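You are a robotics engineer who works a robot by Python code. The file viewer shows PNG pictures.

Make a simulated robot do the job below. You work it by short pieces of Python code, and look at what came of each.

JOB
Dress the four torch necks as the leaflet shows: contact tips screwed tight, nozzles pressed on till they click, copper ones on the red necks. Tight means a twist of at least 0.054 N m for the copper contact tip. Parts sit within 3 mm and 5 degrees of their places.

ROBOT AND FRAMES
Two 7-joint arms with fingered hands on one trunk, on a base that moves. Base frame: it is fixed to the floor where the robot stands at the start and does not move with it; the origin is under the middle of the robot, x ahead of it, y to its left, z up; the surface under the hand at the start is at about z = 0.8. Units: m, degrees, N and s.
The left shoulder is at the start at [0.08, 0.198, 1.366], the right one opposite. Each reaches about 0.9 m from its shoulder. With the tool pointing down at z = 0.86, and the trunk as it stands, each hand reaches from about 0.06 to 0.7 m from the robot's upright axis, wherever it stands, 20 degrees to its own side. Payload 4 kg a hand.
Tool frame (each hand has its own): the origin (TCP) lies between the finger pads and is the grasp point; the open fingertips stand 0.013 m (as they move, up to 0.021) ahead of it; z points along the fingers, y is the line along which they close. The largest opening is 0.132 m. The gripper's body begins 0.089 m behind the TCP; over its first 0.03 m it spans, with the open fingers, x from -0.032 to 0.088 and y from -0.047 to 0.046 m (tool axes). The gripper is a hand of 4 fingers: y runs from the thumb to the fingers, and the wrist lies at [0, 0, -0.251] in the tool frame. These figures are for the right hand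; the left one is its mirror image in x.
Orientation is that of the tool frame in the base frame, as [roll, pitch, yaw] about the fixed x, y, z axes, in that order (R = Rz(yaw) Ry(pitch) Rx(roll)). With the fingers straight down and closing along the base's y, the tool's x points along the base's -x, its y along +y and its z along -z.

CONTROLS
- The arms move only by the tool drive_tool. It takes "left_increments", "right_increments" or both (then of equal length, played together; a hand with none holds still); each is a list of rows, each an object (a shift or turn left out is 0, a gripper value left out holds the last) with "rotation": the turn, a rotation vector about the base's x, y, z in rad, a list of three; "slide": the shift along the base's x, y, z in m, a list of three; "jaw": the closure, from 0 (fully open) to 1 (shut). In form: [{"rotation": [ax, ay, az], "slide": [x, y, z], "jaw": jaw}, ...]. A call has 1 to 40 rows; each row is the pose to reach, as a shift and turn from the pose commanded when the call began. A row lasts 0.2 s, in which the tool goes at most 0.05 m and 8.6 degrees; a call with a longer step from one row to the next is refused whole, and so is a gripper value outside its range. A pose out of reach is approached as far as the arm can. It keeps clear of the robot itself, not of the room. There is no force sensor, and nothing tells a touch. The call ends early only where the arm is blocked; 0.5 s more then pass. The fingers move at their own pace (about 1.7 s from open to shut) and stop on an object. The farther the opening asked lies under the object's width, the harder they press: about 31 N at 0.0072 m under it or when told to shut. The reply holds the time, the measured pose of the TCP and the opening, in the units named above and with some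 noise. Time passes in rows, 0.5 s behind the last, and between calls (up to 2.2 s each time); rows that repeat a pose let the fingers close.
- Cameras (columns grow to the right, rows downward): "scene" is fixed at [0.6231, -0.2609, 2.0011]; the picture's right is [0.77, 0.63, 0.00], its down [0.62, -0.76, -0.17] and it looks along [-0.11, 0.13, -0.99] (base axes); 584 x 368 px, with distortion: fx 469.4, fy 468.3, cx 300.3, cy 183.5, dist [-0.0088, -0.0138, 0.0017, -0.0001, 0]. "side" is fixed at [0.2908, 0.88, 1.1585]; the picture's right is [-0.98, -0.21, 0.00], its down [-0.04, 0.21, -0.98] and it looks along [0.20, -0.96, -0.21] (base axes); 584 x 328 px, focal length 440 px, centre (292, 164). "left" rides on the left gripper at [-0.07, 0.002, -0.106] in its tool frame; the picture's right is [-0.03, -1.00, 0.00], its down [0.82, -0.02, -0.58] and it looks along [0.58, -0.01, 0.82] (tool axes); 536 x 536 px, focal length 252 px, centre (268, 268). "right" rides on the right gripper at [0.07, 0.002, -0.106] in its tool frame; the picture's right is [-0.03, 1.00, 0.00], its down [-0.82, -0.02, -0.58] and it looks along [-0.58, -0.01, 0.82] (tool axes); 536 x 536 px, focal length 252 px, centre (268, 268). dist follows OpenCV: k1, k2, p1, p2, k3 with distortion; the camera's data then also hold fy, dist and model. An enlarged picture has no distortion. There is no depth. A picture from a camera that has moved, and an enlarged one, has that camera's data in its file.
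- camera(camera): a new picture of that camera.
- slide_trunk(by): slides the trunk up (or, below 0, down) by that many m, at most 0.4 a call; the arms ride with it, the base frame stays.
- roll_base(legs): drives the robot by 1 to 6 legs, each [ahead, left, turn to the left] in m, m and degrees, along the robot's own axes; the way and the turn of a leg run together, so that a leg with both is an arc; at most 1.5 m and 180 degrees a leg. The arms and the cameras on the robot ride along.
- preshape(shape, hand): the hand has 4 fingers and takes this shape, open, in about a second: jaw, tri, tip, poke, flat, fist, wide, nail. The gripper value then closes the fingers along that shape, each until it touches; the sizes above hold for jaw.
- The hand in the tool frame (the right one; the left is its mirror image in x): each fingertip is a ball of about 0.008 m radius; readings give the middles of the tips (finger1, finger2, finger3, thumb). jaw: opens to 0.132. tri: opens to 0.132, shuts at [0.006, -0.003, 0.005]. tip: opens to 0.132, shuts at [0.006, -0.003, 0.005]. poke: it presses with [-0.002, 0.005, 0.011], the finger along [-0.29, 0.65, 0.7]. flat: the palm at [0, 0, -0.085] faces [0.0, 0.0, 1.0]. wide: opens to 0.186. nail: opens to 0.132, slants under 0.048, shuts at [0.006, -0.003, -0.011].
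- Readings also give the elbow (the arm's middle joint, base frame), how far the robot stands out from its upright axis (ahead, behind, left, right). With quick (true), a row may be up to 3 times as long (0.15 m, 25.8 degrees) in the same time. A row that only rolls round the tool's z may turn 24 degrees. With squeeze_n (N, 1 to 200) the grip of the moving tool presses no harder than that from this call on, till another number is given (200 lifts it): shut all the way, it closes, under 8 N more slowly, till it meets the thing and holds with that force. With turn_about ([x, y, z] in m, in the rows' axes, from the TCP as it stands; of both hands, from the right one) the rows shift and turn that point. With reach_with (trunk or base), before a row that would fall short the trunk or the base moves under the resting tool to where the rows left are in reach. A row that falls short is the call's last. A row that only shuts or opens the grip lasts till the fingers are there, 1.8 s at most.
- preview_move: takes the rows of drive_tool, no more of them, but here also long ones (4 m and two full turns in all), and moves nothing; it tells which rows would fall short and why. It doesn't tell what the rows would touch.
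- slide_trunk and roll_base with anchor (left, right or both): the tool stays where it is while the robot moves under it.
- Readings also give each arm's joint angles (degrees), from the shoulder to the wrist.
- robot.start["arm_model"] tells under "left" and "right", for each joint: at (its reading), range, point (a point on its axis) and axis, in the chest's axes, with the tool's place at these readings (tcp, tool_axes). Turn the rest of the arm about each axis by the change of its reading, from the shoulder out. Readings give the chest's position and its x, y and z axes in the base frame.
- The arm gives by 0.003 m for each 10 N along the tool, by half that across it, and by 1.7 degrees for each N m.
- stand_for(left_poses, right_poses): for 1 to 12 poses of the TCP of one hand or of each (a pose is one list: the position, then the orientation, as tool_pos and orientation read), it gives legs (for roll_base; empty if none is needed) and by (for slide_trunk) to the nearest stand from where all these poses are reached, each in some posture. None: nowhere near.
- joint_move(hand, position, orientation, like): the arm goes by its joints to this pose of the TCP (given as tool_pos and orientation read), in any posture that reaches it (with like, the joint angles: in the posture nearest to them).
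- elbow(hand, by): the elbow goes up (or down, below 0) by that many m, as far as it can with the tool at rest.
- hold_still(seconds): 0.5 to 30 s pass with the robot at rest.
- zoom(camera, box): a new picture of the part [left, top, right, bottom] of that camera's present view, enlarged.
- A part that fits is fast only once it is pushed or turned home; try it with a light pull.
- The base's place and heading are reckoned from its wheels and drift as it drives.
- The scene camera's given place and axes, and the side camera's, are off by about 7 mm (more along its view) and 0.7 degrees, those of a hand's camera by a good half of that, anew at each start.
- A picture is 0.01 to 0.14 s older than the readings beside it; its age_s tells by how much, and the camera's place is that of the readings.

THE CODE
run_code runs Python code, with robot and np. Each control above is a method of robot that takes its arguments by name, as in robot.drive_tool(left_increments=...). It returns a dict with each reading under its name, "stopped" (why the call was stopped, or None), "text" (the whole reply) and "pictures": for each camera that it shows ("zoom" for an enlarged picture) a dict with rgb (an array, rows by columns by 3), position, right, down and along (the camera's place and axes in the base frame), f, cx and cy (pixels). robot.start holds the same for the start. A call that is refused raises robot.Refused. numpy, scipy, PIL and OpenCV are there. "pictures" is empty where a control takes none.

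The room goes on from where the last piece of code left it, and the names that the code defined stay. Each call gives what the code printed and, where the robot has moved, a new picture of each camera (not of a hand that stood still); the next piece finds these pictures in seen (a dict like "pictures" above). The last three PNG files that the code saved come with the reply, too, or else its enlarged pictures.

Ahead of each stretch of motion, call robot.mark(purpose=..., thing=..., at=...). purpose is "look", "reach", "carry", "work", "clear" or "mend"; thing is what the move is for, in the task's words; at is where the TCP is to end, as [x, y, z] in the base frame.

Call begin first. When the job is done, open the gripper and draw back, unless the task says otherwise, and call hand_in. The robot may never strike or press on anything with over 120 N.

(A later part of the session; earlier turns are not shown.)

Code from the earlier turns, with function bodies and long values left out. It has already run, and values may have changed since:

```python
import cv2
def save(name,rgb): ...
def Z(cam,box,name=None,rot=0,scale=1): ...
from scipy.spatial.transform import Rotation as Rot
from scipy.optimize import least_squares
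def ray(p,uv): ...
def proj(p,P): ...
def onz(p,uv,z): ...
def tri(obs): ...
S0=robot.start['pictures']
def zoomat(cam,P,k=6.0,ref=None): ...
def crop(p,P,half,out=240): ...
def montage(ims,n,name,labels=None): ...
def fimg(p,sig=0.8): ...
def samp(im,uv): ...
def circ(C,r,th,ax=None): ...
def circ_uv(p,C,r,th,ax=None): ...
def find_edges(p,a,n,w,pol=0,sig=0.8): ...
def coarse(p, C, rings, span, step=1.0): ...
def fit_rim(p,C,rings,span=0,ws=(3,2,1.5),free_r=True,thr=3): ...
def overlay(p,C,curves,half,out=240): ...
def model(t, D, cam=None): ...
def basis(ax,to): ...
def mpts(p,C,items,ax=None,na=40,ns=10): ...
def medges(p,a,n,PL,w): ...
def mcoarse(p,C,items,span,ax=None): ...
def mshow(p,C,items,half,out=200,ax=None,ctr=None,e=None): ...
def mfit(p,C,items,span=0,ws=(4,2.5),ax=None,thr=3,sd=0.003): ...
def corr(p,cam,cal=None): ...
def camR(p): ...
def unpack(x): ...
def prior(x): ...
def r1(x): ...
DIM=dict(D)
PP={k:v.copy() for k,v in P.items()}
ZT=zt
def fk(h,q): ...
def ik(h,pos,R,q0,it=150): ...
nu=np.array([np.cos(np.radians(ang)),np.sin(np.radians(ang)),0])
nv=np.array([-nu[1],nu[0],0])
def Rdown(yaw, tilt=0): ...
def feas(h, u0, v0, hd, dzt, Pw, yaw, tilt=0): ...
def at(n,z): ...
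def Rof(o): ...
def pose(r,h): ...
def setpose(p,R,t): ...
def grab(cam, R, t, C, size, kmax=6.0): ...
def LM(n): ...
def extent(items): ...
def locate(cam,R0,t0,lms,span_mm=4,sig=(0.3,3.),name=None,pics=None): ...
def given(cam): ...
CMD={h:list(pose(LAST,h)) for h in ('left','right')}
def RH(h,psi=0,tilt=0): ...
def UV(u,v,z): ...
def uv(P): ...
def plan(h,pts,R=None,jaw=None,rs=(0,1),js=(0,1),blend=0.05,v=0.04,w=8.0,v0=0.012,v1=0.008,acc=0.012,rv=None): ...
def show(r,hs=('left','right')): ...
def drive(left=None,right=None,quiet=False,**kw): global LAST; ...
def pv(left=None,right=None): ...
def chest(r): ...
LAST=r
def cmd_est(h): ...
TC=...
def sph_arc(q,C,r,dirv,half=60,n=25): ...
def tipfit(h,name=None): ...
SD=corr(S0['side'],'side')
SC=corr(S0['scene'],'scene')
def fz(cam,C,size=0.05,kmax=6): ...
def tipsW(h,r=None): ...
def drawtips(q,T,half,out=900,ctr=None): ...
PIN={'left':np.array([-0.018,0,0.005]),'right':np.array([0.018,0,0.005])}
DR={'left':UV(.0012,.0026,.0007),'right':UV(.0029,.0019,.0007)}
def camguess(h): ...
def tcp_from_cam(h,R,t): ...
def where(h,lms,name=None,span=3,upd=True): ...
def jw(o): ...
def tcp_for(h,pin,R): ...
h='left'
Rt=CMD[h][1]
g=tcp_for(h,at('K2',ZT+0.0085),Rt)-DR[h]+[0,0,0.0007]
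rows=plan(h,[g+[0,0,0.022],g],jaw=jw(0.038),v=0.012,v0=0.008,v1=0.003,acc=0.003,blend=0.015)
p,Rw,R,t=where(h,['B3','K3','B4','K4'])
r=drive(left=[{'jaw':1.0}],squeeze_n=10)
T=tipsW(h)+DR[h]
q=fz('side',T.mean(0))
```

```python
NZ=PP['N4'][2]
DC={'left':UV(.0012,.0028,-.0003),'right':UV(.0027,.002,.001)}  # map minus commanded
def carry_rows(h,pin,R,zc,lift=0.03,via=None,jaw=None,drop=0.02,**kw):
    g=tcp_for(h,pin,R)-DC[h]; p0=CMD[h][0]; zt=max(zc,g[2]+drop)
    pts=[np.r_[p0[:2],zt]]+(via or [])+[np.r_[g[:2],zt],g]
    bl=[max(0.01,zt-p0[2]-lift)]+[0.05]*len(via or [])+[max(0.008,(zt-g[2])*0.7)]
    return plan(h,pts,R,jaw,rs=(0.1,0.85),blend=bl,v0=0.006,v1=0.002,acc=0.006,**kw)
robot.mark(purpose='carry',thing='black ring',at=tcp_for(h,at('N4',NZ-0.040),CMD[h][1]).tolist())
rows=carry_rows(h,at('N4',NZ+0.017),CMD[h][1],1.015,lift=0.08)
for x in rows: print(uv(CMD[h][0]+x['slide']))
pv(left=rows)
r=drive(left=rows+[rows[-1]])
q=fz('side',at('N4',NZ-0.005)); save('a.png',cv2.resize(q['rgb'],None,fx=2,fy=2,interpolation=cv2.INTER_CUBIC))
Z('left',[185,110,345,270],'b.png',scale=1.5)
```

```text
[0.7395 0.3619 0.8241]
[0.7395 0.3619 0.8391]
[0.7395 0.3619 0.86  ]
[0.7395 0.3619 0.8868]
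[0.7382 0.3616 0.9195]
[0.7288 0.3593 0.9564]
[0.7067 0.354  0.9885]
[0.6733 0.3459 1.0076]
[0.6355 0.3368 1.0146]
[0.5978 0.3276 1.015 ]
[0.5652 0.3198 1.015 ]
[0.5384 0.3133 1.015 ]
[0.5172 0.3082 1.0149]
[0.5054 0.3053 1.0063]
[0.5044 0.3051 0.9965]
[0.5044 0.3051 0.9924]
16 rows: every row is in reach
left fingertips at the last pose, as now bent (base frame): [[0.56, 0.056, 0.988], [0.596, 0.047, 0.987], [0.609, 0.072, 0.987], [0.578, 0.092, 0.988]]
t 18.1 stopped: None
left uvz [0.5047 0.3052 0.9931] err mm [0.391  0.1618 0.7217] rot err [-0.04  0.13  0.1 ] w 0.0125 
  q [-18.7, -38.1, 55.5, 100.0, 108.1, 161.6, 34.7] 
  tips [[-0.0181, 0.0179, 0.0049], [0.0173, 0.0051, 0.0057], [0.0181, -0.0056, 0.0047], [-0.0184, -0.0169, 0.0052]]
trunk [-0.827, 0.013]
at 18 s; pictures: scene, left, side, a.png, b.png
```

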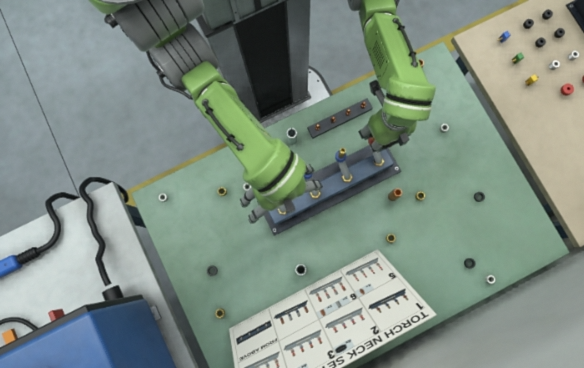

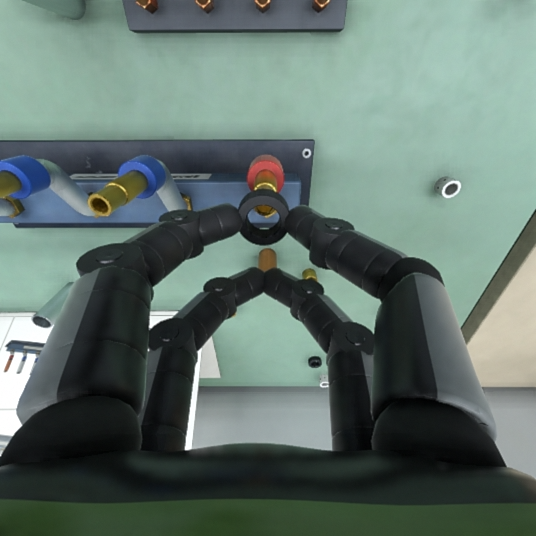

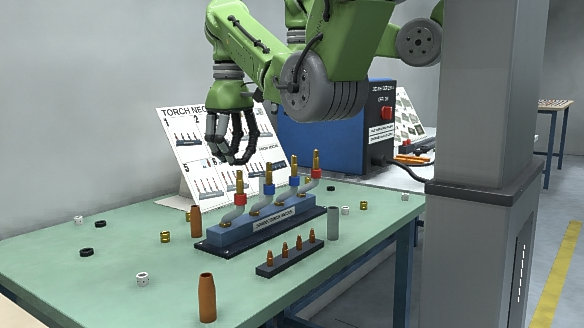

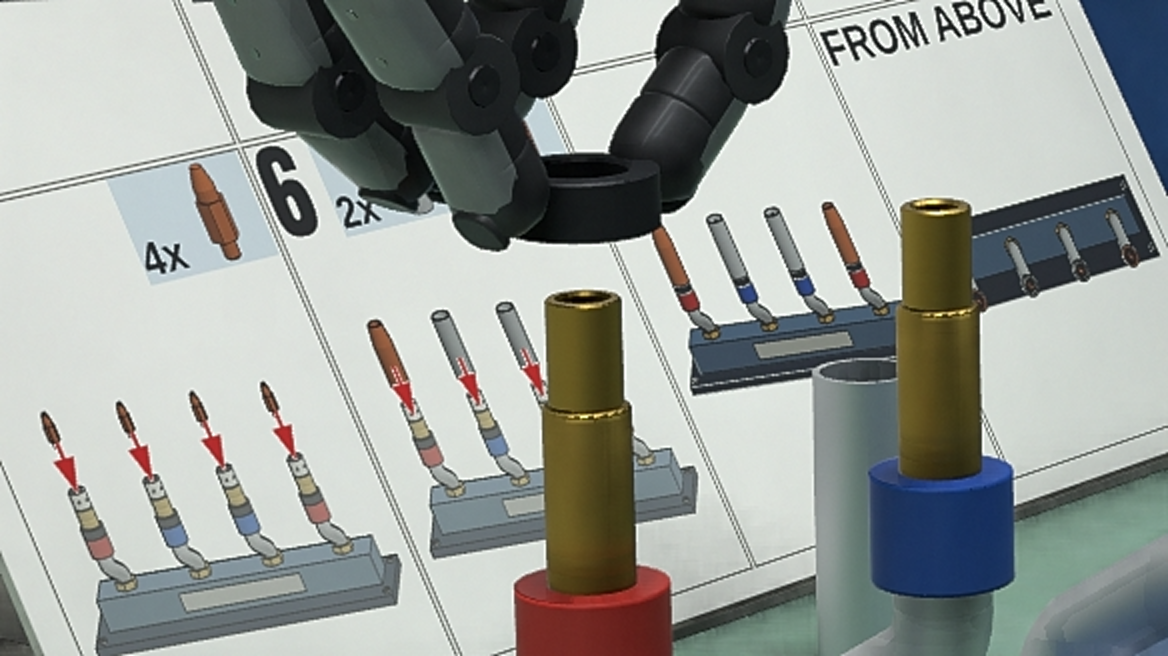

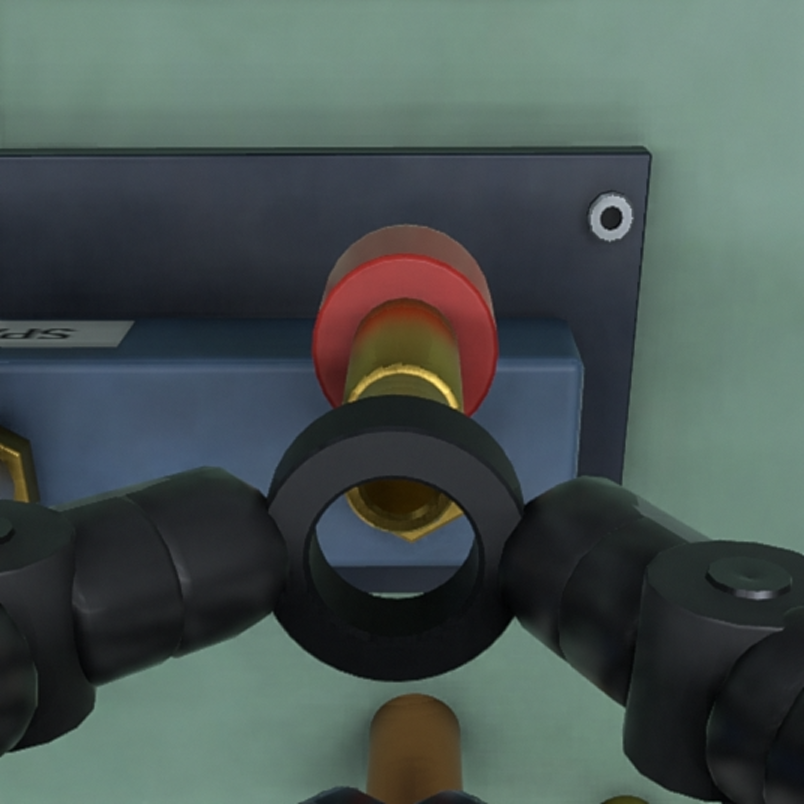

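```python
def finger_caps(h,p,R,tips):
    caps=[]
    for T in np.array(tips):
        s=np.sign(T[1]); A=T+[0,s*0.018,-0.017]; B=A+[0,s*0.020,-0.028]; Cc=np.array([T[0],s*0.03,-0.09])
        caps+=[(p+R@T,p+R@A,0.0098),(p+R@A,p+R@B,0.013),(p+R@B,p+R@Cc,0.014)]
    return caps
def occl(q,P,caps=(),tubes=()):
    d=q['position']-P; d/=np.linalg.norm(d,axis=1)[:,None]; s=np.r_[0,np.arange(0.001,0.13,0.001)]; X=P[:,None]+s[None,:,None]*d[:,None]
    o=np.zeros(len(P),bool)
    for A,B,r in caps:
        t=np.clip(((X-A)@(B-A))/((B-A)@(B-A)),0,1); o|=(np.linalg.norm(X-A-t[...,None]*(B-A),axis=2)<r).any(1)
    for C,ax,ro,ri,hh in tubes:
        ax=np.array([0,0,1.]) if ax is None else ax/np.linalg.norm(ax); z=(X-C)@ax; rr=np.linalg.norm(X-C-z[...,None]*ax,axis=2)
        o|=((z<0.0004)&(z>-hh-0.0004)&(rr<ro+0.0004)&(rr>ri-0.0004)).any(1)
    return o
TUBE={'K':('K_ro','K_ri','K_h'),'B':('B_ro','B_ri','B_h'),'W':('W_ro','W_ri','W_h'),'G':('G_ro','G_ri','G_h'),'C':('G_ro','C_ri','G_h')}
def tube(t,C,ax=None): return (C,ax)+tuple(DIM[k] for k in TUBE[t])
def jfit(obs,x0,fun,pri,ws=(6,3,2),thr=3):
    # fun(x) -> list of (q,C,items,ax); obs: list of occluder functions (x->(caps,tubes))
    x=np.array(x0,float)
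    for w in ws:
        E=[]
        for (q,C,it,ax),oc in zip(fun(x),obs):
            a,n,PL,ID,P=mpts(q,C,it,ax); e,m=medges(q,a,n,PL,w); E.append((e,(m>thr)&~occl(q,P,*oc(x))))
        def rr(x):
            out=[]
            for (q,C,it,ax),(e,ok) in zip(fun(x),E):
                a,n=mpts(q,C,it,ax)[:2]; out.append(((e-a)*n).sum(1)[ok])
            return out
        def r2(x):
            r=np.concatenate(rr(x))/max(0.8,w/3)
            return np.r_[0.4*np.sign(r)*np.sqrt(np.log1p(r*r)),pri(x)]
        s=least_squares(r2,x); x=s.x
    return x,[(round(float(np.median(np.abs(r))),2),len(r)) if len(r) else None for r in rr(x)],E
def jshow(views,E,out=400):
    ims=[]
    for (q,C,it,ax),(e,ok) in zip(views,E):
        zc,ex=extent(it); ctr=C+np.array([0,0,zc]); half=(ex/2+.004)*q['f']/((C-q['position'])@q['_R'][:,2])
        im=crop(q,ctr,half,out).copy(); u,v=proj(q,ctr)[0]; s=2*half/out
        for a,o in zip(mpts(q,C,it,ax)[0],ok):
            x,y=int(round((a[0]-.5-(u-half))/s)),int(round((a[1]-.5-(v-half))/s))
            if 0<x<out-1 and 0<y<out-1: im[y:y+2,x:x+2]=(0,255,255) if o else (255,0,0)
        ims.append(im)
    return ims
def axof(a,b): v=np.array([0,0,1.])+np.radians(a)*nu+np.radians(b)*nv; return v/np.linalg.norm(v)
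def held_model(t,cam):
    D=DIM; it=model(t,D)
    if t=='K':
        it=[(x[:-1]+(0,)) for x in it]
        if cam!='side': it+=[('c',D['K_ri']-.0003,-.0005,-50,50,0),('c',D['K_ri']-.0003,-D['K_h']+.0005,130,230,0)]
    return it
NECK={k:model('N',DIM) for k in ('N1','N2','N3','N4')}
def LM(n): return (PP[n],NECK[n]) if n[0]=='N' else (PP[n],model(n[0],DIM))
def cam_fit(h,lms,held=None,sig=(0.15,2.),ws=(12,6,3,2),name=None):
    R0,t0=camguess(h); L=[LM(n) if isinstance(n,str) else n for n in lms]; ps=[]
    for C,it in L:
        zc,ex=extent(it); ps.append(grab(h,R0,t0,C+[0,0,zc],ex+0.02))
    cp=lambda x:(R0@Rot.from_rotvec(np.radians(x[:3])).as_matrix(), t0+x[3:]/1e3)
    def oc(x):
        p,R=tcp_from_cam(h,*cp(x)); tb=[] if held is None else [tube(held[0],p+R@held[1])]
        return finger_caps(h,p,R,LAST[h+'_fingertips']),tb
    fun=lambda x:[(setpose(p,*cp(x)),C,it,None) for p,(C,it) in zip(ps,L)]
    x,res,E=jfit([oc]*len(L),np.zeros(6),fun,lambda x:np.r_[x[:3]/sig[0],x[3:]/sig[1]],ws)
    R,t=cp(x); p,Rt=tcp_from_cam(h,R,t)
    print(h,'map-reading',(uv(p-pose(LAST,h)[0])*1e3).round(2),'map-cmd',(uv(p-CMD[h][0])*1e3).round(2),'rot',x[:3].round(2),'res',res)
    if name: montage(jshow(fun(x),E,300),4,name)
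    return p,Rt,R,t
def part_fit(h,t,C0,cam,use_side=True,ws=(14,7,3,2),name=None,sig=(2.,3.),extra=()):
    p,Rt,R,tc=cam; caps=finger_caps(h,p,Rt,LAST[h+'_fingertips'])
    V=[]
    it=held_model(t,h); zc,ex=extent(it); V.append((setpose(grab(h,R,tc,C0+[0,0,zc],ex+0.012),R,tc),it))
    if use_side: V.append((fz('side',C0+[0,0,zc],ex+0.02),held_model(t,'side')))
    fun=lambda x:[(q,C0+UV(*x[:3])/1e3,it,axof(x[3],x[4])) for q,it in V]
    x,res,E=jfit([lambda x:(caps,list(extra))]*len(V),np.zeros(5),fun,lambda x:np.r_[x[:3]/sig[0],x[3:]/sig[1]],ws)
    C=C0+UV(*x[:3])/1e3; ax=axof(x[3],x[4])
    print('part: shift',x[:3].round(2),'tilt u,v',x[3:].round(2),'in tool',(Rt.T@(C-p)*1e3).round(2),'res',res)
    if name: montage(jshow(fun(x),E,500),2,name)
    return C,ax
HELD=('K',PIN[h]+[0,0,-0.001])
cam=cam_fit(h,['N4','N3','N2','W3','G2'],HELD,name='a.png')
C0=cam[0]+cam[1]@HELD[1]
C,ax=part_fit(h,'K',C0,cam,name='b.png'); print('centre-neck',uv(C-ax*DIM['K_h']/2-PP['N4'])*1e3)
C2,ax2=part_fit(h,'K',C0,cam,use_side=False); print('centre-neck',uv(C2-ax2*DIM['K_h']/2-PP['N4'])*1e3)
```

```text
left map-reading [1.05 2.75 1.45] map-cmd [1.44 2.91 2.17] rot [-0.01  0.01 -0.02] res [(0.87, 118), (0.58, 187), (0.54, 72), (0.44, 142), (0.3, 102)]
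part: shift [-0.61 -0.26  1.03] tilt u,v [-2.89 -0.16] in tool [-18.61   0.28   2.97] res [(0.55, 67), (0.85, 37)]
centre-neck [-0.1421 -0.1827 16.7717]
part: shift [-0.7  -0.2   0.89] tilt u,v [-3.85  0.4 ] in tool [-18.7    0.22   3.11] res [(0.52, 71)]
centre-neck [-0.1508 -0.1701 16.6353]
at 18 s; pictures: a.png, b.png
```

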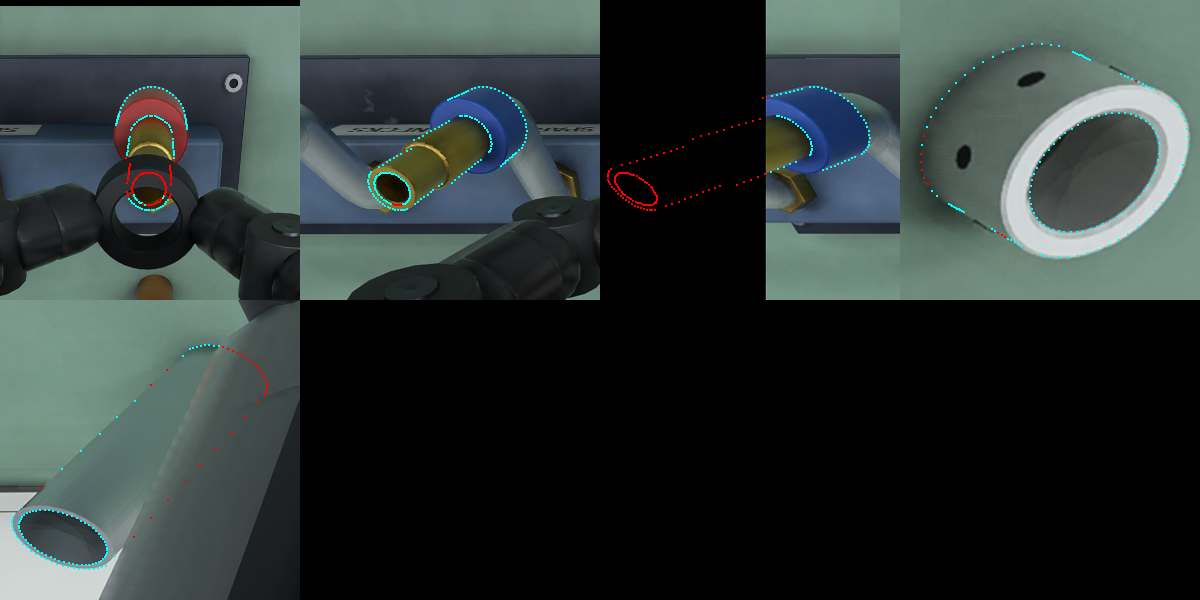

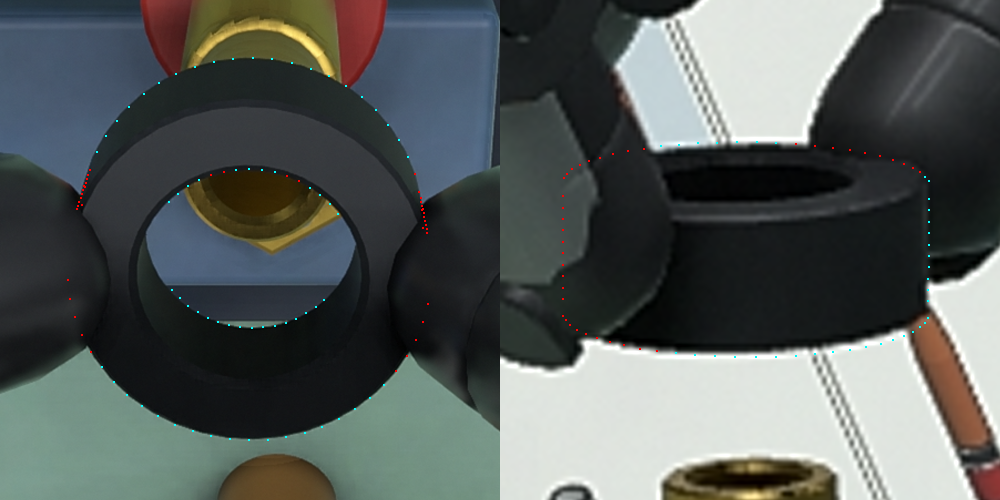

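```python
def down(h,d,v=0.008,v1=0.002,**kw):
    g=CMD[h][0]+np.array(d); mid=np.r_[g[:2],CMD[h][0][2]+max(d[2]*0.4,-0.004)]
    return plan(h,[mid,g],v=v,v0=0.003,v1=v1,acc=0.002,blend=0.003,**kw)
HELD=('K',cam[1].T@(C-cam[0]))
off=C-ax*DIM['K_h']/2-PP['N4']
r=drive(left=down(h,[-off[0],-off[1],-0.030]))
cam=cam_fit(h,['N4','N3','W3','G2'],HELD)
C,ax=part_fit(h,'K',cam[0]+cam[1]@HELD[1],cam,name='b.png',extra=[(PP['N4'],None,.0062,-1,.05)]); print('centre-neck',uv(C-ax*DIM['K_h']/2-PP['N4'])*1e3)
```

```text
t 19.6 stopped: None
left uvz [0.5057 0.3051 0.9617] err mm [ 1.1846 -0.1408 -0.6783] rot err [-0.04  0.13  0.1 ] w 0.0125 
  q [-18.7, -35.9, 49.0, 99.9, 119.1, 149.1, 45.7] 
  tips [[-0.0181, 0.0179, 0.0049], [0.0173, 0.0051, 0.0057], [0.0181, -0.0056, 0.0047], [-0.0184, -0.0169, 0.0052]]
trunk [-0.828, 0.012]
left map-reading [0.87 2.8  1.43] map-cmd [2.06 2.66 0.75] rot [ 0.05  0.01 -0.04] res [(0.9, 156), (0.47, 161), (0.45, 144), (0.28, 113)]
part: shift [ 0.08  0.01 -0.04] tilt u,v [ 0.35 -0.14] in tool [-18.53   0.27   3.01] res [(0.5, 51), (0.5, 27)]
centre-neck [  0.4238  -0.2487 -14.6714]
at 20 s; pictures: scene, left, side, b.png
```

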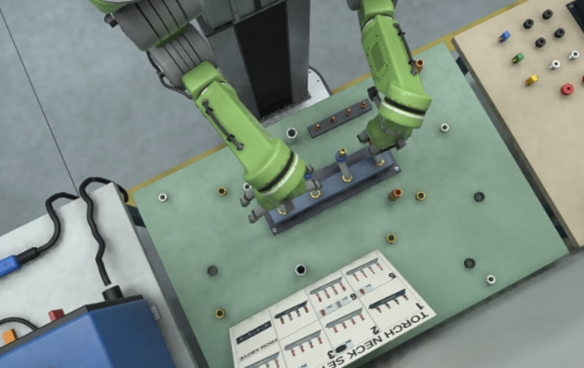

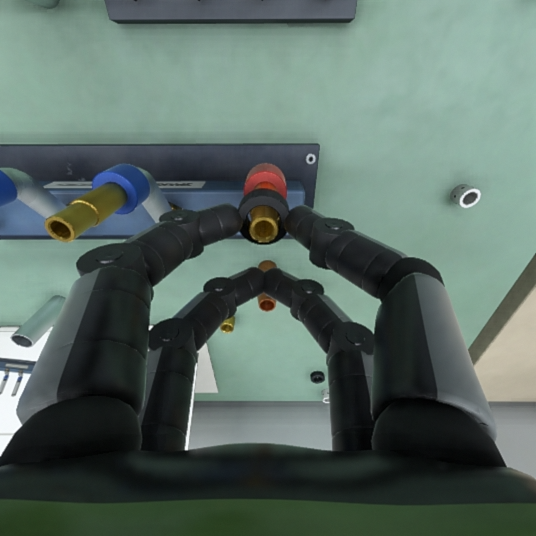

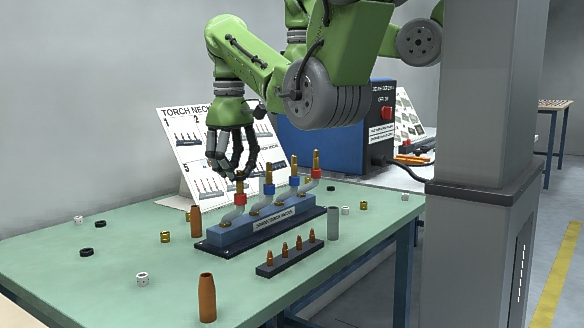

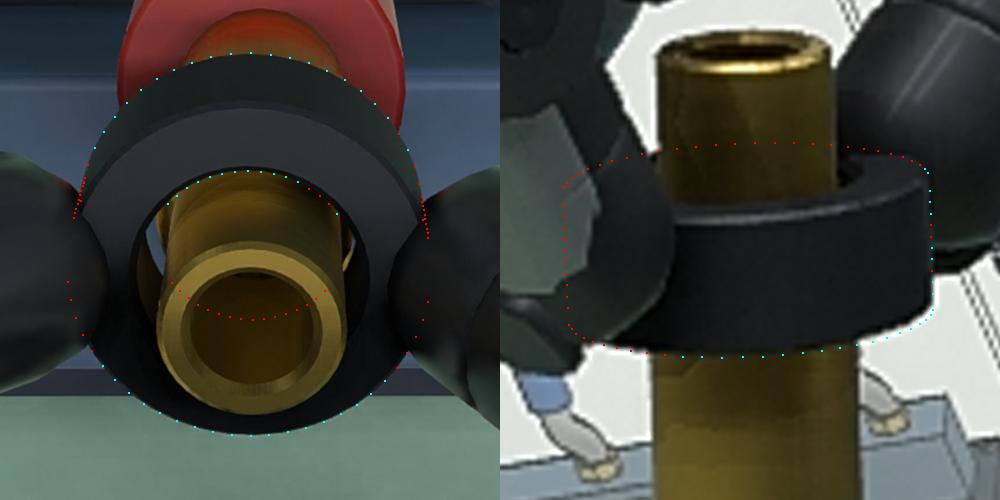

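```python
off=C-ax*DIM['K_h']/2-PP['N4']
SEAT={'K':-DIM['N_h2']+DIM['K_h']}; SEAT['B']=SEAT['K']+DIM['B_h']; SEAT['W']=SEAT['B']+DIM['W_h']; SEAT['G']=SEAT['C']=SEAT['K']+DIM['G_h']; print(SEAT)
r=drive(left=down(h,[-off[0],-off[1],NZ+SEAT['K']-C[2]-0.0007]))
cam=cam_fit(h,['N4','N3','W3','G2'],HELD)
C,ax=part_fit(h,'K',cam[0]+cam[1]@HELD[1],cam,name='b.png',extra=[(PP['N4'],None,.0072,-1,.05)]); print('top-seat',uv(C-PP['N4']-[0,0,SEAT['K']])*1e3)
q=fz('side',at('N4',NZ-0.035)); save('a.png',cv2.resize(q['rgb'],None,fx=2,fy=2,interpolation=cv2.INTER_CUBIC))
```

```text
{'K': np.float64(-0.03891545837004942), 'B': np.float64(-0.01930313329034029), 'W': np.float64(-0.0020844866964762516), 'G': np.float64(0.031198088165400956), 'C': np.float64(0.031198088165400956)}
t 21.1 stopped: None
left uvz [0.505  0.306  0.9341] err mm [0.9671 0.5262 1.4302] rot err [-0.13  0.18  0.1 ] w 0.0124 
  q [-18.5, -32.9, 41.0, 101.4, 125.1, 141.6, 51.4] 
  tips [[-0.0181, 0.0179, 0.0049], [0.0173, 0.0051, 0.0057], [0.0181, -0.0056, 0.0047], [-0.0184, -0.0169, 0.0052]]
trunk [-0.828, 0.012]
left map-reading [0.19 2.31 0.39] map-cmd [1.16 2.84 1.82] rot [0.02 0.04 0.04] res [(1.04, 145), (0.32, 114), (0.46, 145), (0.3, 78)]
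part: shift [-0.01  0.14  0.31] tilt u,v [-2.55  0.4 ] in tool [-18.62   0.14   2.66] res [(0.38, 41), (0.45, 28)]
top-seat [-0.9579  0.3193  0.7087]
at 21 s; pictures: scene, left, side, b.png, a.png
```

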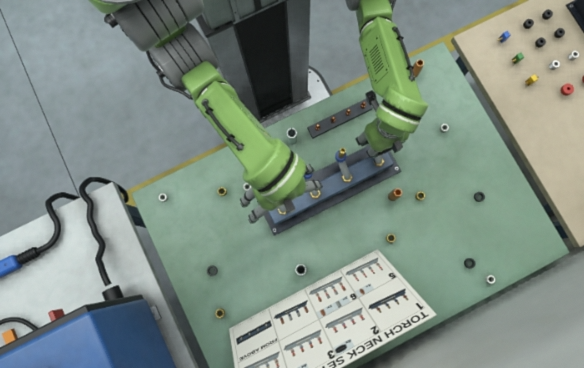

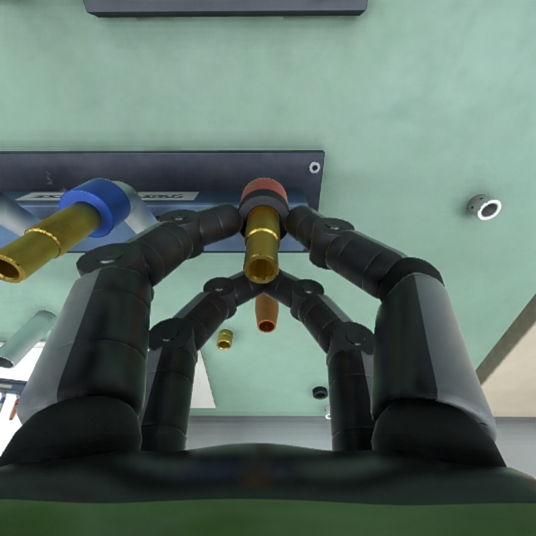

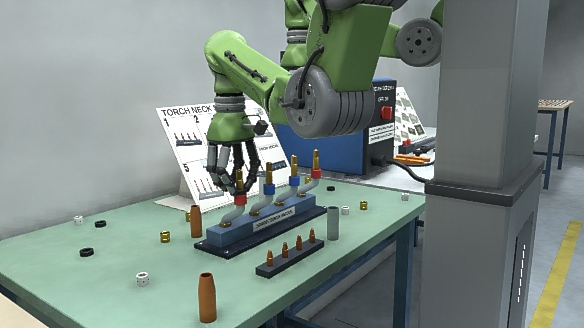

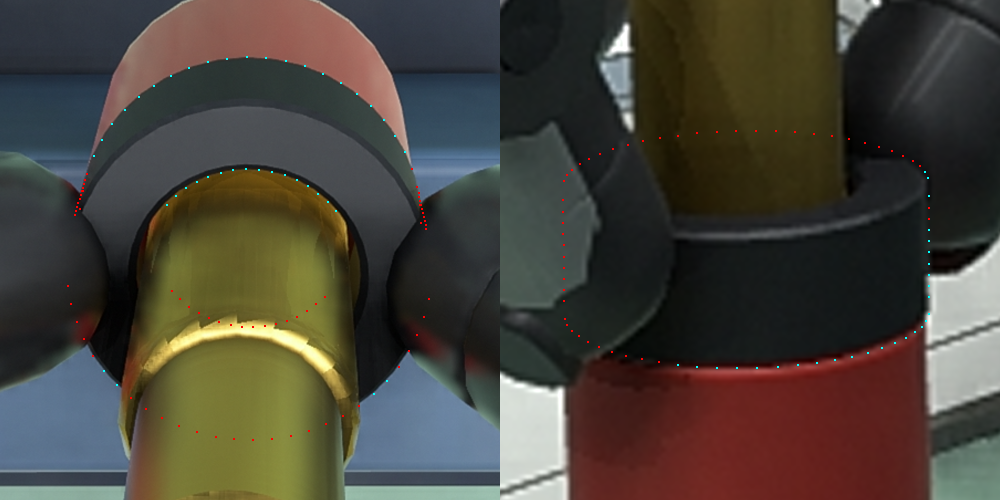

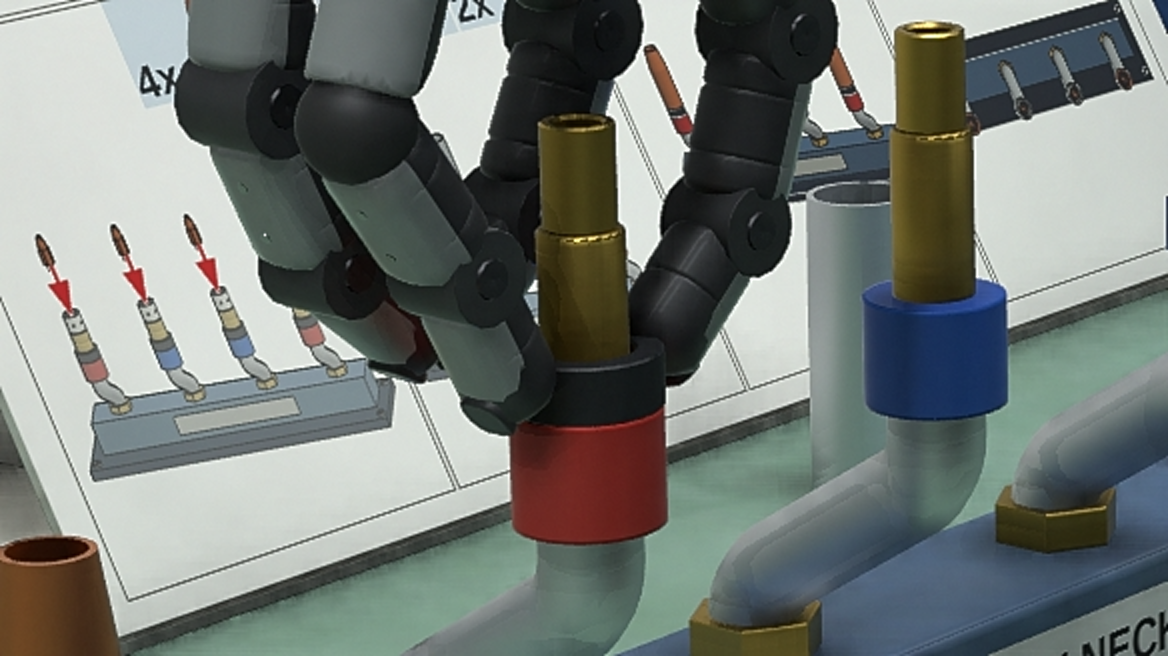

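```python
DC['left']=UV(.0013,.0028,0.0)
OPEN={'K':0.040,'B':0.034,'W':0.034,'G':0.040,'C':0.040,'T':0.026}
GZ={'K':0.0083,'B':0.0125,'W':0.0115}
def reach_rows(h,pin,R,zc,lift,opening,via=None,vert=0.05,**kw):
    g=tcp_for(h,pin,R)-DC[h]; p0=CMD[h][0]; zt=max(zc,p0[2]+lift)
    pts=[np.r_[p0[:2],zt]]+(via or [])+[np.r_[g[:2],max(zt,g[2]+vert)],g]
    bl=[max(0.008,zt-p0[2]-lift)]+[0.05]*len(via or [])+[max(0.01,pts[-2][2]-g[2]-vert)]
    kw.setdefault('rs',(0.2,0.85)); kw.setdefault('js',(0.25,1))
    return plan(h,pts,R,jw(opening),blend=bl,v0=0.008,v1=0.002,acc=0.005,**kw)
def release(h,opening): return drive(**{h:[{'jaw':jw(opening)}]},quiet=True)
def pick_check(h,n,lms,name='b.png'):
    cam=cam_fit(h,[n]+lms,name=name); d=uv(cam[0]+cam[1]@PIN[h]-np.r_[PP[n][:2],ZT])*1e3; print('pinch - part foot (mm)',d); return cam,d
robot.mark(purpose='clear',thing='black ring',at=(CMD[h][0]+[0,0,0.06]).tolist())
release(h,0.040)
rows=reach_rows(h,at('K3',ZT+GZ['K']),CMD[h][1],1.015,0.055,0.040)
for x in rows: print(uv(CMD[h][0]+x['slide']))
pv(left=rows)
robot.mark(purpose='reach',thing='black ring',at=(CMD[h][0]+rows[-1]['slide']).tolist())
r=drive(left=rows)
cam,d=pick_check(h,'K3',['B3','K4','W4'])
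q=fz('side',at('N4',NZ-0.035)); save('a.png',q['rgb'])
```

```text
[0.5041 0.3055 0.943 ]
[0.5041 0.3055 0.9582]
[0.5041 0.3055 0.978 ]
[0.5062 0.3072 1.0023]
[0.5251 0.3229 1.015 ]
[0.5515 0.3446 1.015 ]
[0.581 0.369 1.015]
[0.6111 0.3938 1.015 ]
[0.6411 0.4186 1.0145]
[0.6708 0.4431 1.0087]
[0.6986 0.466  0.9941]
[0.7212 0.4846 0.9687]
[0.7351 0.4961 0.937 ]
[0.7417 0.5015 0.9063]
[0.744  0.5034 0.8793]
[0.7443 0.5037 0.8569]
[0.7443 0.5037 0.8393]
[0.7443 0.5037 0.8264]
[0.7443 0.5037 0.8182]
[0.7443 0.5037 0.8147]
20 rows: every row is in reach
left fingertips at the last pose, as now bent (base frame): [[0.858, 0.13, 0.81], [0.89, 0.114, 0.81], [0.915, 0.164, 0.809], [0.883, 0.18, 0.81]]
t 27.0 stopped: None
left uvz [0.7441 0.5045 0.8153] err mm [-0.2243  0.7649  0.588 ] rot err [-0.04  0.13  0.1 ] w 0.0399 
  q [12.8, 28.9, 8.9, 41.1, 151.7, 94.5, 46.8] 
  tips [[-0.0184, 0.0285, 0.0049], [0.0186, 0.028, 0.0053], [0.0176, -0.0264, 0.0051], [-0.0168, -0.0276, 0.0049]]
trunk [-0.828, 0.012]
left map-reading [ 1.01  2.66 -0.11] map-cmd [0.79 3.43 0.48] rot [0.04 0.01 0.04] res [(0.29, 74), None, None, (0.64, 95)]
pinch - part foot (mm) [-0.5236  0.6018  8.8248]
at 27 s; pictures: scene, left, side, b.png, a.png
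```

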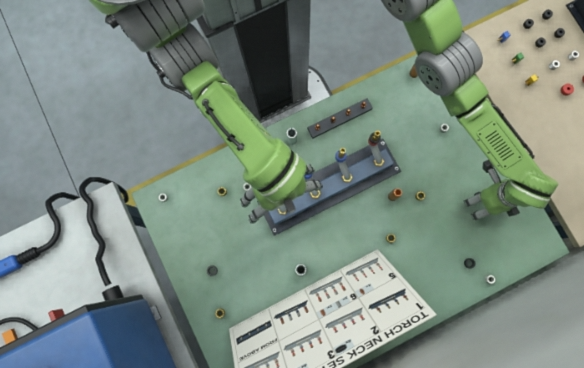

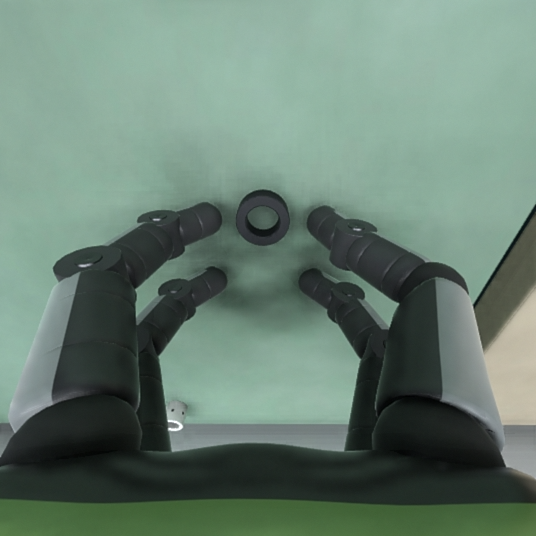

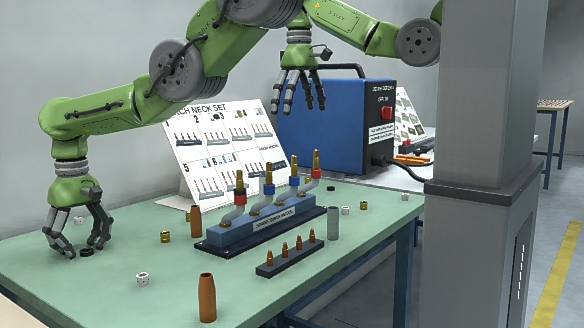

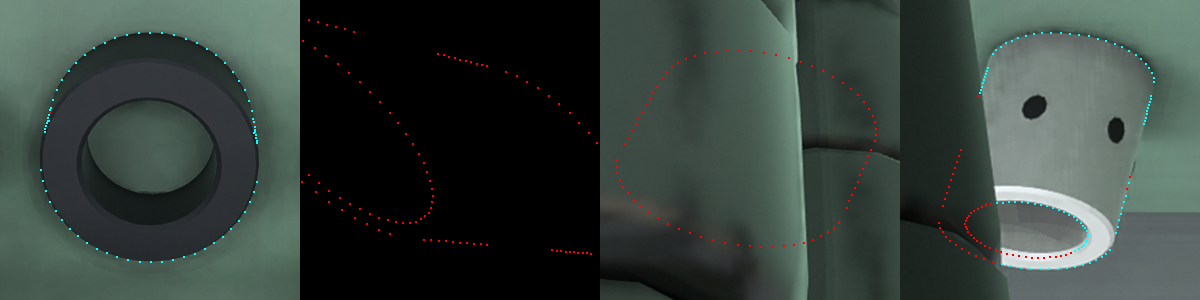

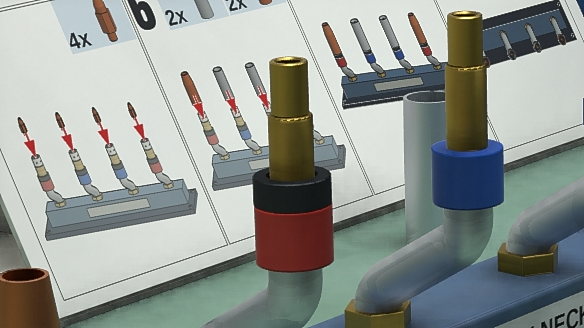

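```python
def grip(h,n_,dx=None):
    rows=[{'jaw':1.0}] if dx is None else [{'slide':list(map(float,dx))},{'slide':list(map(float,dx)),'jaw':1.0}]
    return drive(**{h:rows},squeeze_n=n_)
def dressed(t):
    D=DIM; base=[('s',D['N_rc'],-D['N_h2']-.002,D['N_rc'],-D['N_hc']+.002,0),('c',D['N_rc'],-D['N_hc'],-80,80,0)]
    top=[('c',D['N_r1'],0,100,260,0),('c',D['N_ri'],0,0,360,1)]
    up=[('s',D['N_r1'],-.002,D['N_r1'],-D['N_h1']+.003,0)]
    if t=='K': return top+up+[('s',D['N_r2'],-D['N_h1']-.002,D['N_r2'],SEAT['K']+.004,0)]+base
    if t=='B': return top+up+base
    if t=='W': return top+base
    return base
NECK['N4']=dressed('K')
grip('left',10,[0,0,-0.0006])
DC['left']=UV(.0014,.0028,.0008)
rl=carry_rows('left',at('N3',NZ+0.016),CMD['left'][1],1.015,lift=0.08)
rr_=reach_rows('right',at('K1',ZT+GZ['K']-0.0003),RH('right',0),1.07,0.0,0.040,js=(0,1))
pv(left=rl,right=rr_)
robot.mark(purpose='carry',thing='black ring',at=tcp_for('left',at('N3',NZ-0.040),CMD['left'][1]).tolist())
r=drive(left=rl+[rl[-1]],right=rr_)
HELD=('K',np.array([-0.0186,0.0002,0.003]))
cam=cam_fit('left',['N3','N4','N2','G2'],HELD,name='a.png')
C,ax=part_fit('left','K',cam[0]+cam[1]@HELD[1],cam,name='b.png'); print('centre-neck',uv(C-ax*DIM['K_h']/2-PP['N3'])*1e3)
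camr,d=pick_check('right','K1',['B2','G2'],name='c.png')
```

```text
t 28.4 stopped: None
left uvz [0.7437 0.5041 0.815 ] err mm [-0.595   0.3743  0.888 ] rot err [-0.09  0.27  0.1 ] w 0.0198 
  q [12.8, 29.0, 8.8, 40.9, 151.7, 94.5, 46.8] 
  tips [[-0.0178, 0.0202, 0.0056], [0.0183, 0.0154, 0.0044], [0.0183, -0.0131, 0.0053], [-0.0177, -0.02, 0.0065]]
trunk [-0.829, 0.011]
20 rows: right hand would fall short: row 5, 6, 7, 8, 9, 10, 11, 12, 13, 14, 15, 16, 17, 18, 19, 20 (row 5: the arm would meet the robot's body; short by 0.017 m and 0.0 degrees; another posture of the arm reaches the last pose; with reach_with the robot looks for a place from which the rows are in reach)
left fingertips at the last pose, as now bent (base frame): [[0.523, -0.025, 0.984], [0.557, -0.038, 0.985], [0.57, -0.012, 0.985], [0.541, 0.011, 0.984]]
right fingertips at the last pose, as now bent (base frame): [[0.479, -0.351, 0.809], [0.512, -0.366, 0.809], [0.451, -0.501, 0.809], [0.418, -0.486, 0.809]]
t 29.9 stopped: None
left uvz [0.7444 0.5038 0.9158] err mm [240.3124 288.9631 -74.4783] rot err [-0.09  0.04  0.1 ] w 0.0124 
  q [12.8, 18.9, 25.5, 52.8, 139.1, 120.2, 34.3] 
  tips [[-0.0179, 0.0175, 0.0049], [0.0182, 0.0067, 0.005], [0.0184, -0.0042, 0.005], [-0.0176, -0.0183, 0.0047]]
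right uvz [ 0.5562 -0.0355  1.0707] err mm [-44.4108 157.4573 257.288 ] rot err [ 0.13  0.05 -0.  ] w 0.0557 
  q [6.5, -49.6, 94.8, 71.6, 110.0, 159.5, 13.4] 
  tips [[0.0189, 0.0316, 0.0054], [-0.0179, 0.0327, 0.006], [-0.017, -0.032, 0.0062], [0.0181, -0.0404, 0.0064]]
trunk [-0.829, 0.011]
left map-reading [-0.35  2.99 -1.09] map-cmd [239.96 291.95 -75.57] rot [0. 0. 0.] res [None, None, None, None]
part: shift [1.05 0.41 1.08] tilt u,v [-1.47  0.42] in tool [-17.57  -0.25   1.92] res [(0.84, 63), (0.79, 21)]
centre-neck [239.12   289.3151 -62.0536]
right map-reading [1.39 0.38 1.64] map-cmd [-43.02 157.83 258.93] rot [-0.02 -0.07 -0.04] res [(0.16, 75), None, (0.33, 127)]
pinch - part foot (mm) [-45.7324 155.8382 265.9586]
at 30 s; pictures: scene, right, left, side, a.png, b.png, c.png
```

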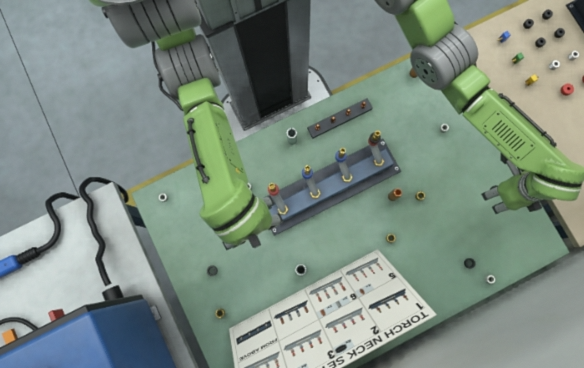

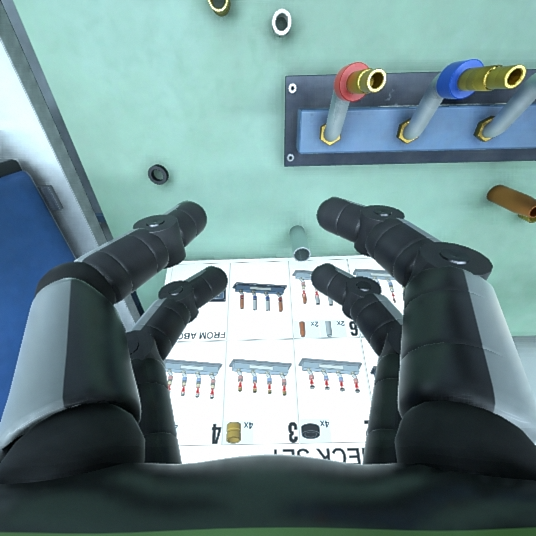

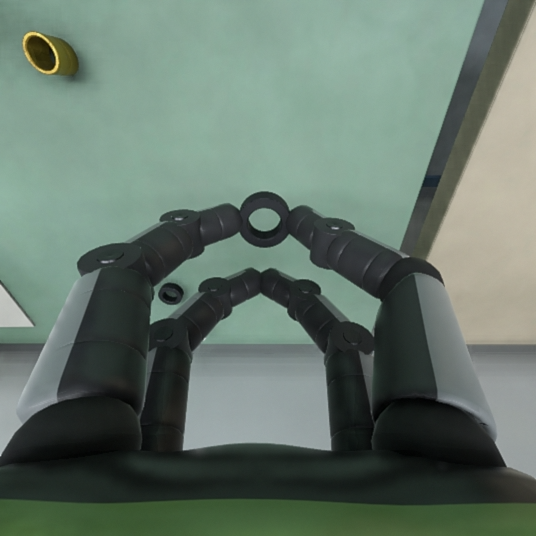

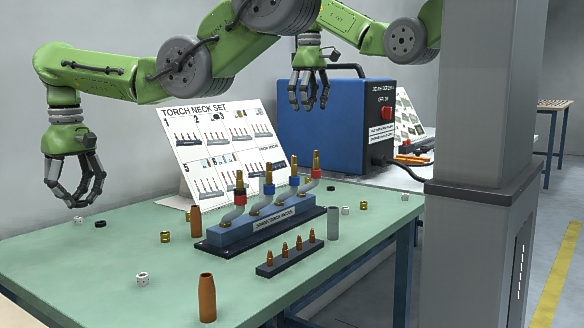

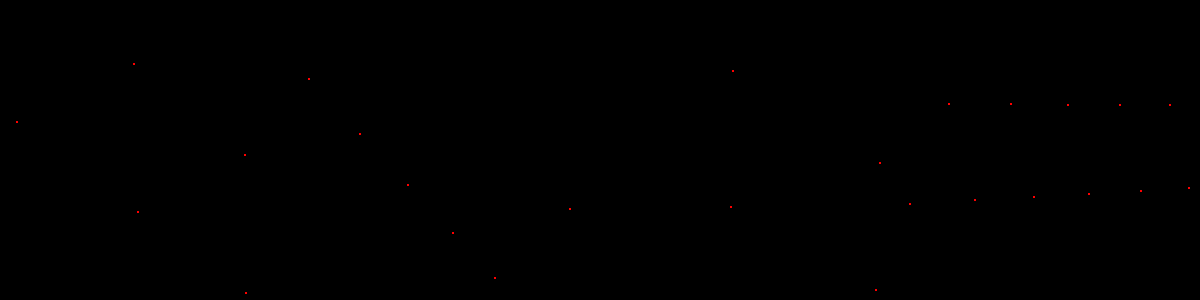

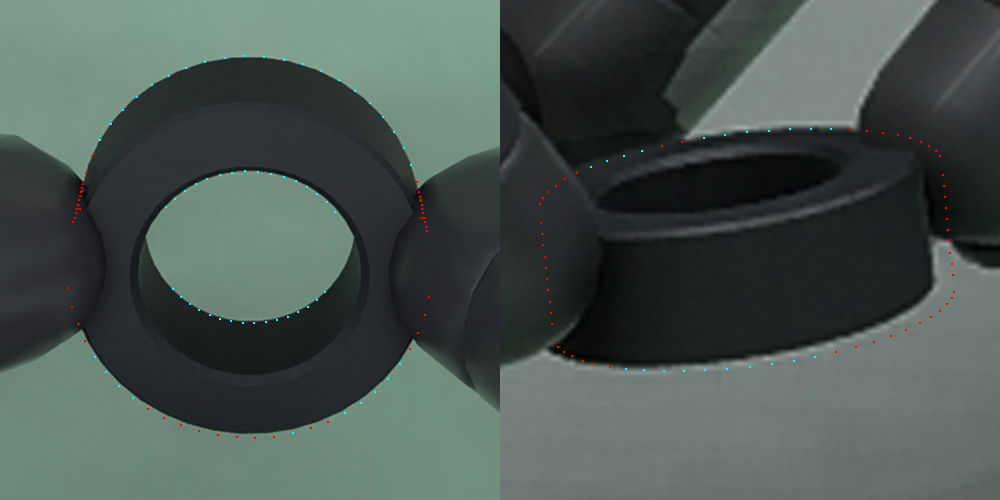

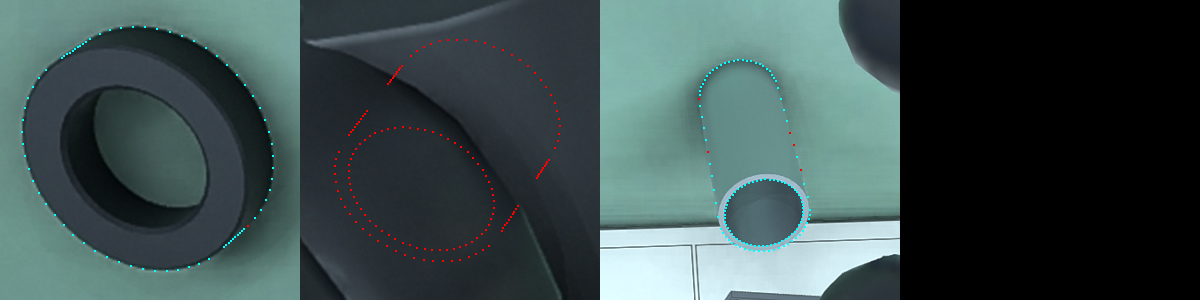

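```python
print(LAST['text'][:600])
for hh in ('left','right'):
    CMD[hh][0]=cmd_est(hh); print(hh,uv(CMD[hh][0]),uv(pose(LAST,hh)[0]-CMD[hh][0])*1e3,np.degrees(Rot.from_matrix(pose(LAST,hh)[1]@CMD[hh][1].T).as_rotvec()))
def ok_rows(left=None,right=None,verbose=True):
    a={}; n=max(len(left or []),len(right or []))
    for h_,rows in (('left',left),('right',right)):
        if rows: a[h_+'_increments']=rows+[dict(rows[-1])]*(n-len(rows))
    t=robot.preview_move(**a)['text']; ok='every row is in reach' in t
    if verbose and not ok: print('PREVIEW:',t.split('\n')[0])
    return ok
def go(left=None,right=None,**kw):
    if not ok_rows(left,right): raise RuntimeError('not in reach, nothing moved')
    r=drive(left,right,**kw)
    if r['stopped']: raise RuntimeError('stopped')
    for h_,rows in (('left',left),('right',right)):
        if rows and np.linalg.norm(pose(r,h_)[0]-CMD[h_][0])>0.012: raise RuntimeError('fell short: '+r['text'])
    return r
g=tcp_for('right',at('K1',ZT+GZ['K']-0.0003),RH('right',0))-DC['right']
for via in ([UV(0.60,-0.05,1.0),np.r_[g[:2],0.92]],[UV(0.62,-0.05,1.03),np.r_[g[:2],0.95]],[UV(0.58,-0.05,0.98),np.r_[g[:2],0.9]]):
    rr_=plan('right',via+[g],RH('right',0),jw(0.040),blend=0.05,v0=0.008,v1=0.002,acc=0.005); print(len(rr_),ok_rows(right=rr_))
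```

```text
t: 29.9
left_tool_pos: [0.8868, 0.1467, 0.9158]
left_orientation: [179.9, 0.0, -26.6]
left_grip_width: 0.0124
left_shape: tri
left_fingertips: [[-0.0179, 0.0175, 0.0049], [0.0182, 0.0067, 0.005], [0.0184, -0.0042, 0.005], [-0.0176, -0.0183, 0.0047]]
left_joint angles: [12.8, 18.9, 25.5, 52.8, 139.1, 120.2, 34.3]
left_elbow: [0.5854, 0.2116, 1.1658]
right_tool_pos: [0.4905, -0.2647, 1.0707]
right_orientation: [179.9, -0.1, 155.3]
right_grip_width: 0.0557
right_shape: jaw
right_fingertips: [[0.0189, 0.0316, 0.0054], [-0.0179, 0.0327, 0.006], [-0.017, -0.032, 0.0062], [0.0181, -0.0404, 0.0064]]
r
left [0.7434 0.5029 0.9144] [0.9684 0.9371 1.4   ] [-0.0894  0.0449  0.0978]
right [ 0.5536 -0.0355  1.0718] [ 2.6665 -0.0894 -1.1333] [ 0.1326  0.0491 -0.0023]
15 True
16 True
15 True
at 30 s; pictures: scene, side
```

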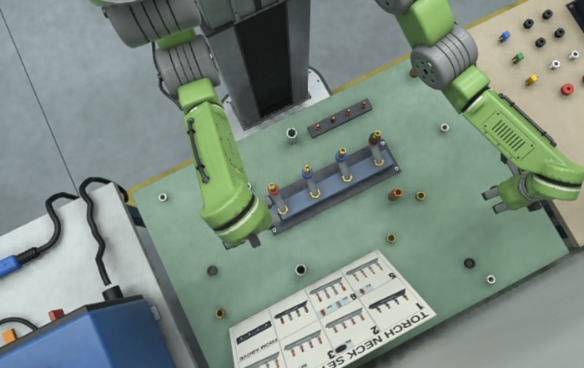

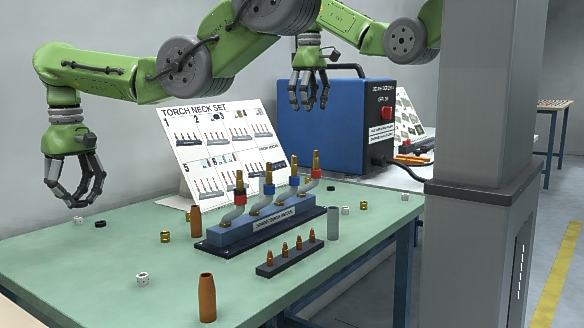

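```python
rr_=plan('right',[UV(0.60,-0.05,1.0),np.r_[g[:2],0.92],g],RH('right',0),jw(0.040),blend=0.05,v0=0.008,v1=0.002,acc=0.005)
rl=carry_rows('left',at('N3',NZ+0.016),CMD['left'][1],1.015,lift=0.0)
r=go(left=rl+[rl[-1]],right=rr_)
cam=cam_fit('left',['N3','N4','N2','G2'],HELD,name='a.png')
C,ax=part_fit('left','K',cam[0]+cam[1]@HELD[1],cam,name='b.png'); print('centre-neck',uv(C-ax*DIM['K_h']/2-PP['N3'])*1e3)
camr,d=pick_check('right','K1',['B2','G2'],name='c.png')
```

```text
t 34.1 stopped: None
left uvz [0.5053 0.2158 0.9913] err mm [1.2    0.9037 1.0217] rot err [-0.04  0.13  0.1 ] w 0.0123 
  q [-34.7, -28.3, 52.5, 93.2, 108.2, 161.5, 50.9] 
  tips [[-0.0179, 0.0175, 0.0049], [0.0182, 0.0067, 0.005], [0.0184, -0.0042, 0.005], [-0.0176, -0.0183, 0.0047]]
right uvz [ 0.6003 -0.197   0.8137] err mm [-0.3203 -3.9886  0.288 ] rot err [ 0.05 -0.13  0.1 ] w 0.0398 
  q [28.9, -5.9, 34.8, 57.1, 147.5, 103.8, 28.5] 
  tips [[0.0174, 0.0274, 0.0039], [-0.0178, 0.0268, 0.0049], [-0.0176, -0.0284, 0.0054], [0.0185, -0.0284, 0.0045]]
trunk [-0.829, 0.011]
left map-reading [ 1.4   0.82 -0.71] map-cmd [2.6  1.72 0.31] rot [-0.09  0.01 -0.05] res [(0.54, 117), (0.59, 170), (0.54, 188), None]
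part: shift [1.28 0.36 0.04] tilt u,v [-2.76  0.94] in tool [-17.33  -0.2    2.96] res [(0.54, 70), (1.16, 36)]
centre-neck [ 2.107  -1.0261 12.7905]
right map-reading [2.28 2.63 2.02] map-cmd [ 1.96 -1.36  2.31] rot [-0.13 -0.03  0.04] res [(0.42, 66), (0.89, 126), None]
pinch - part foot (mm) [-0.7158 -3.3674  9.2366]
at 34 s; pictures: scene, right, left, side, a.png, b.png, c.png
```

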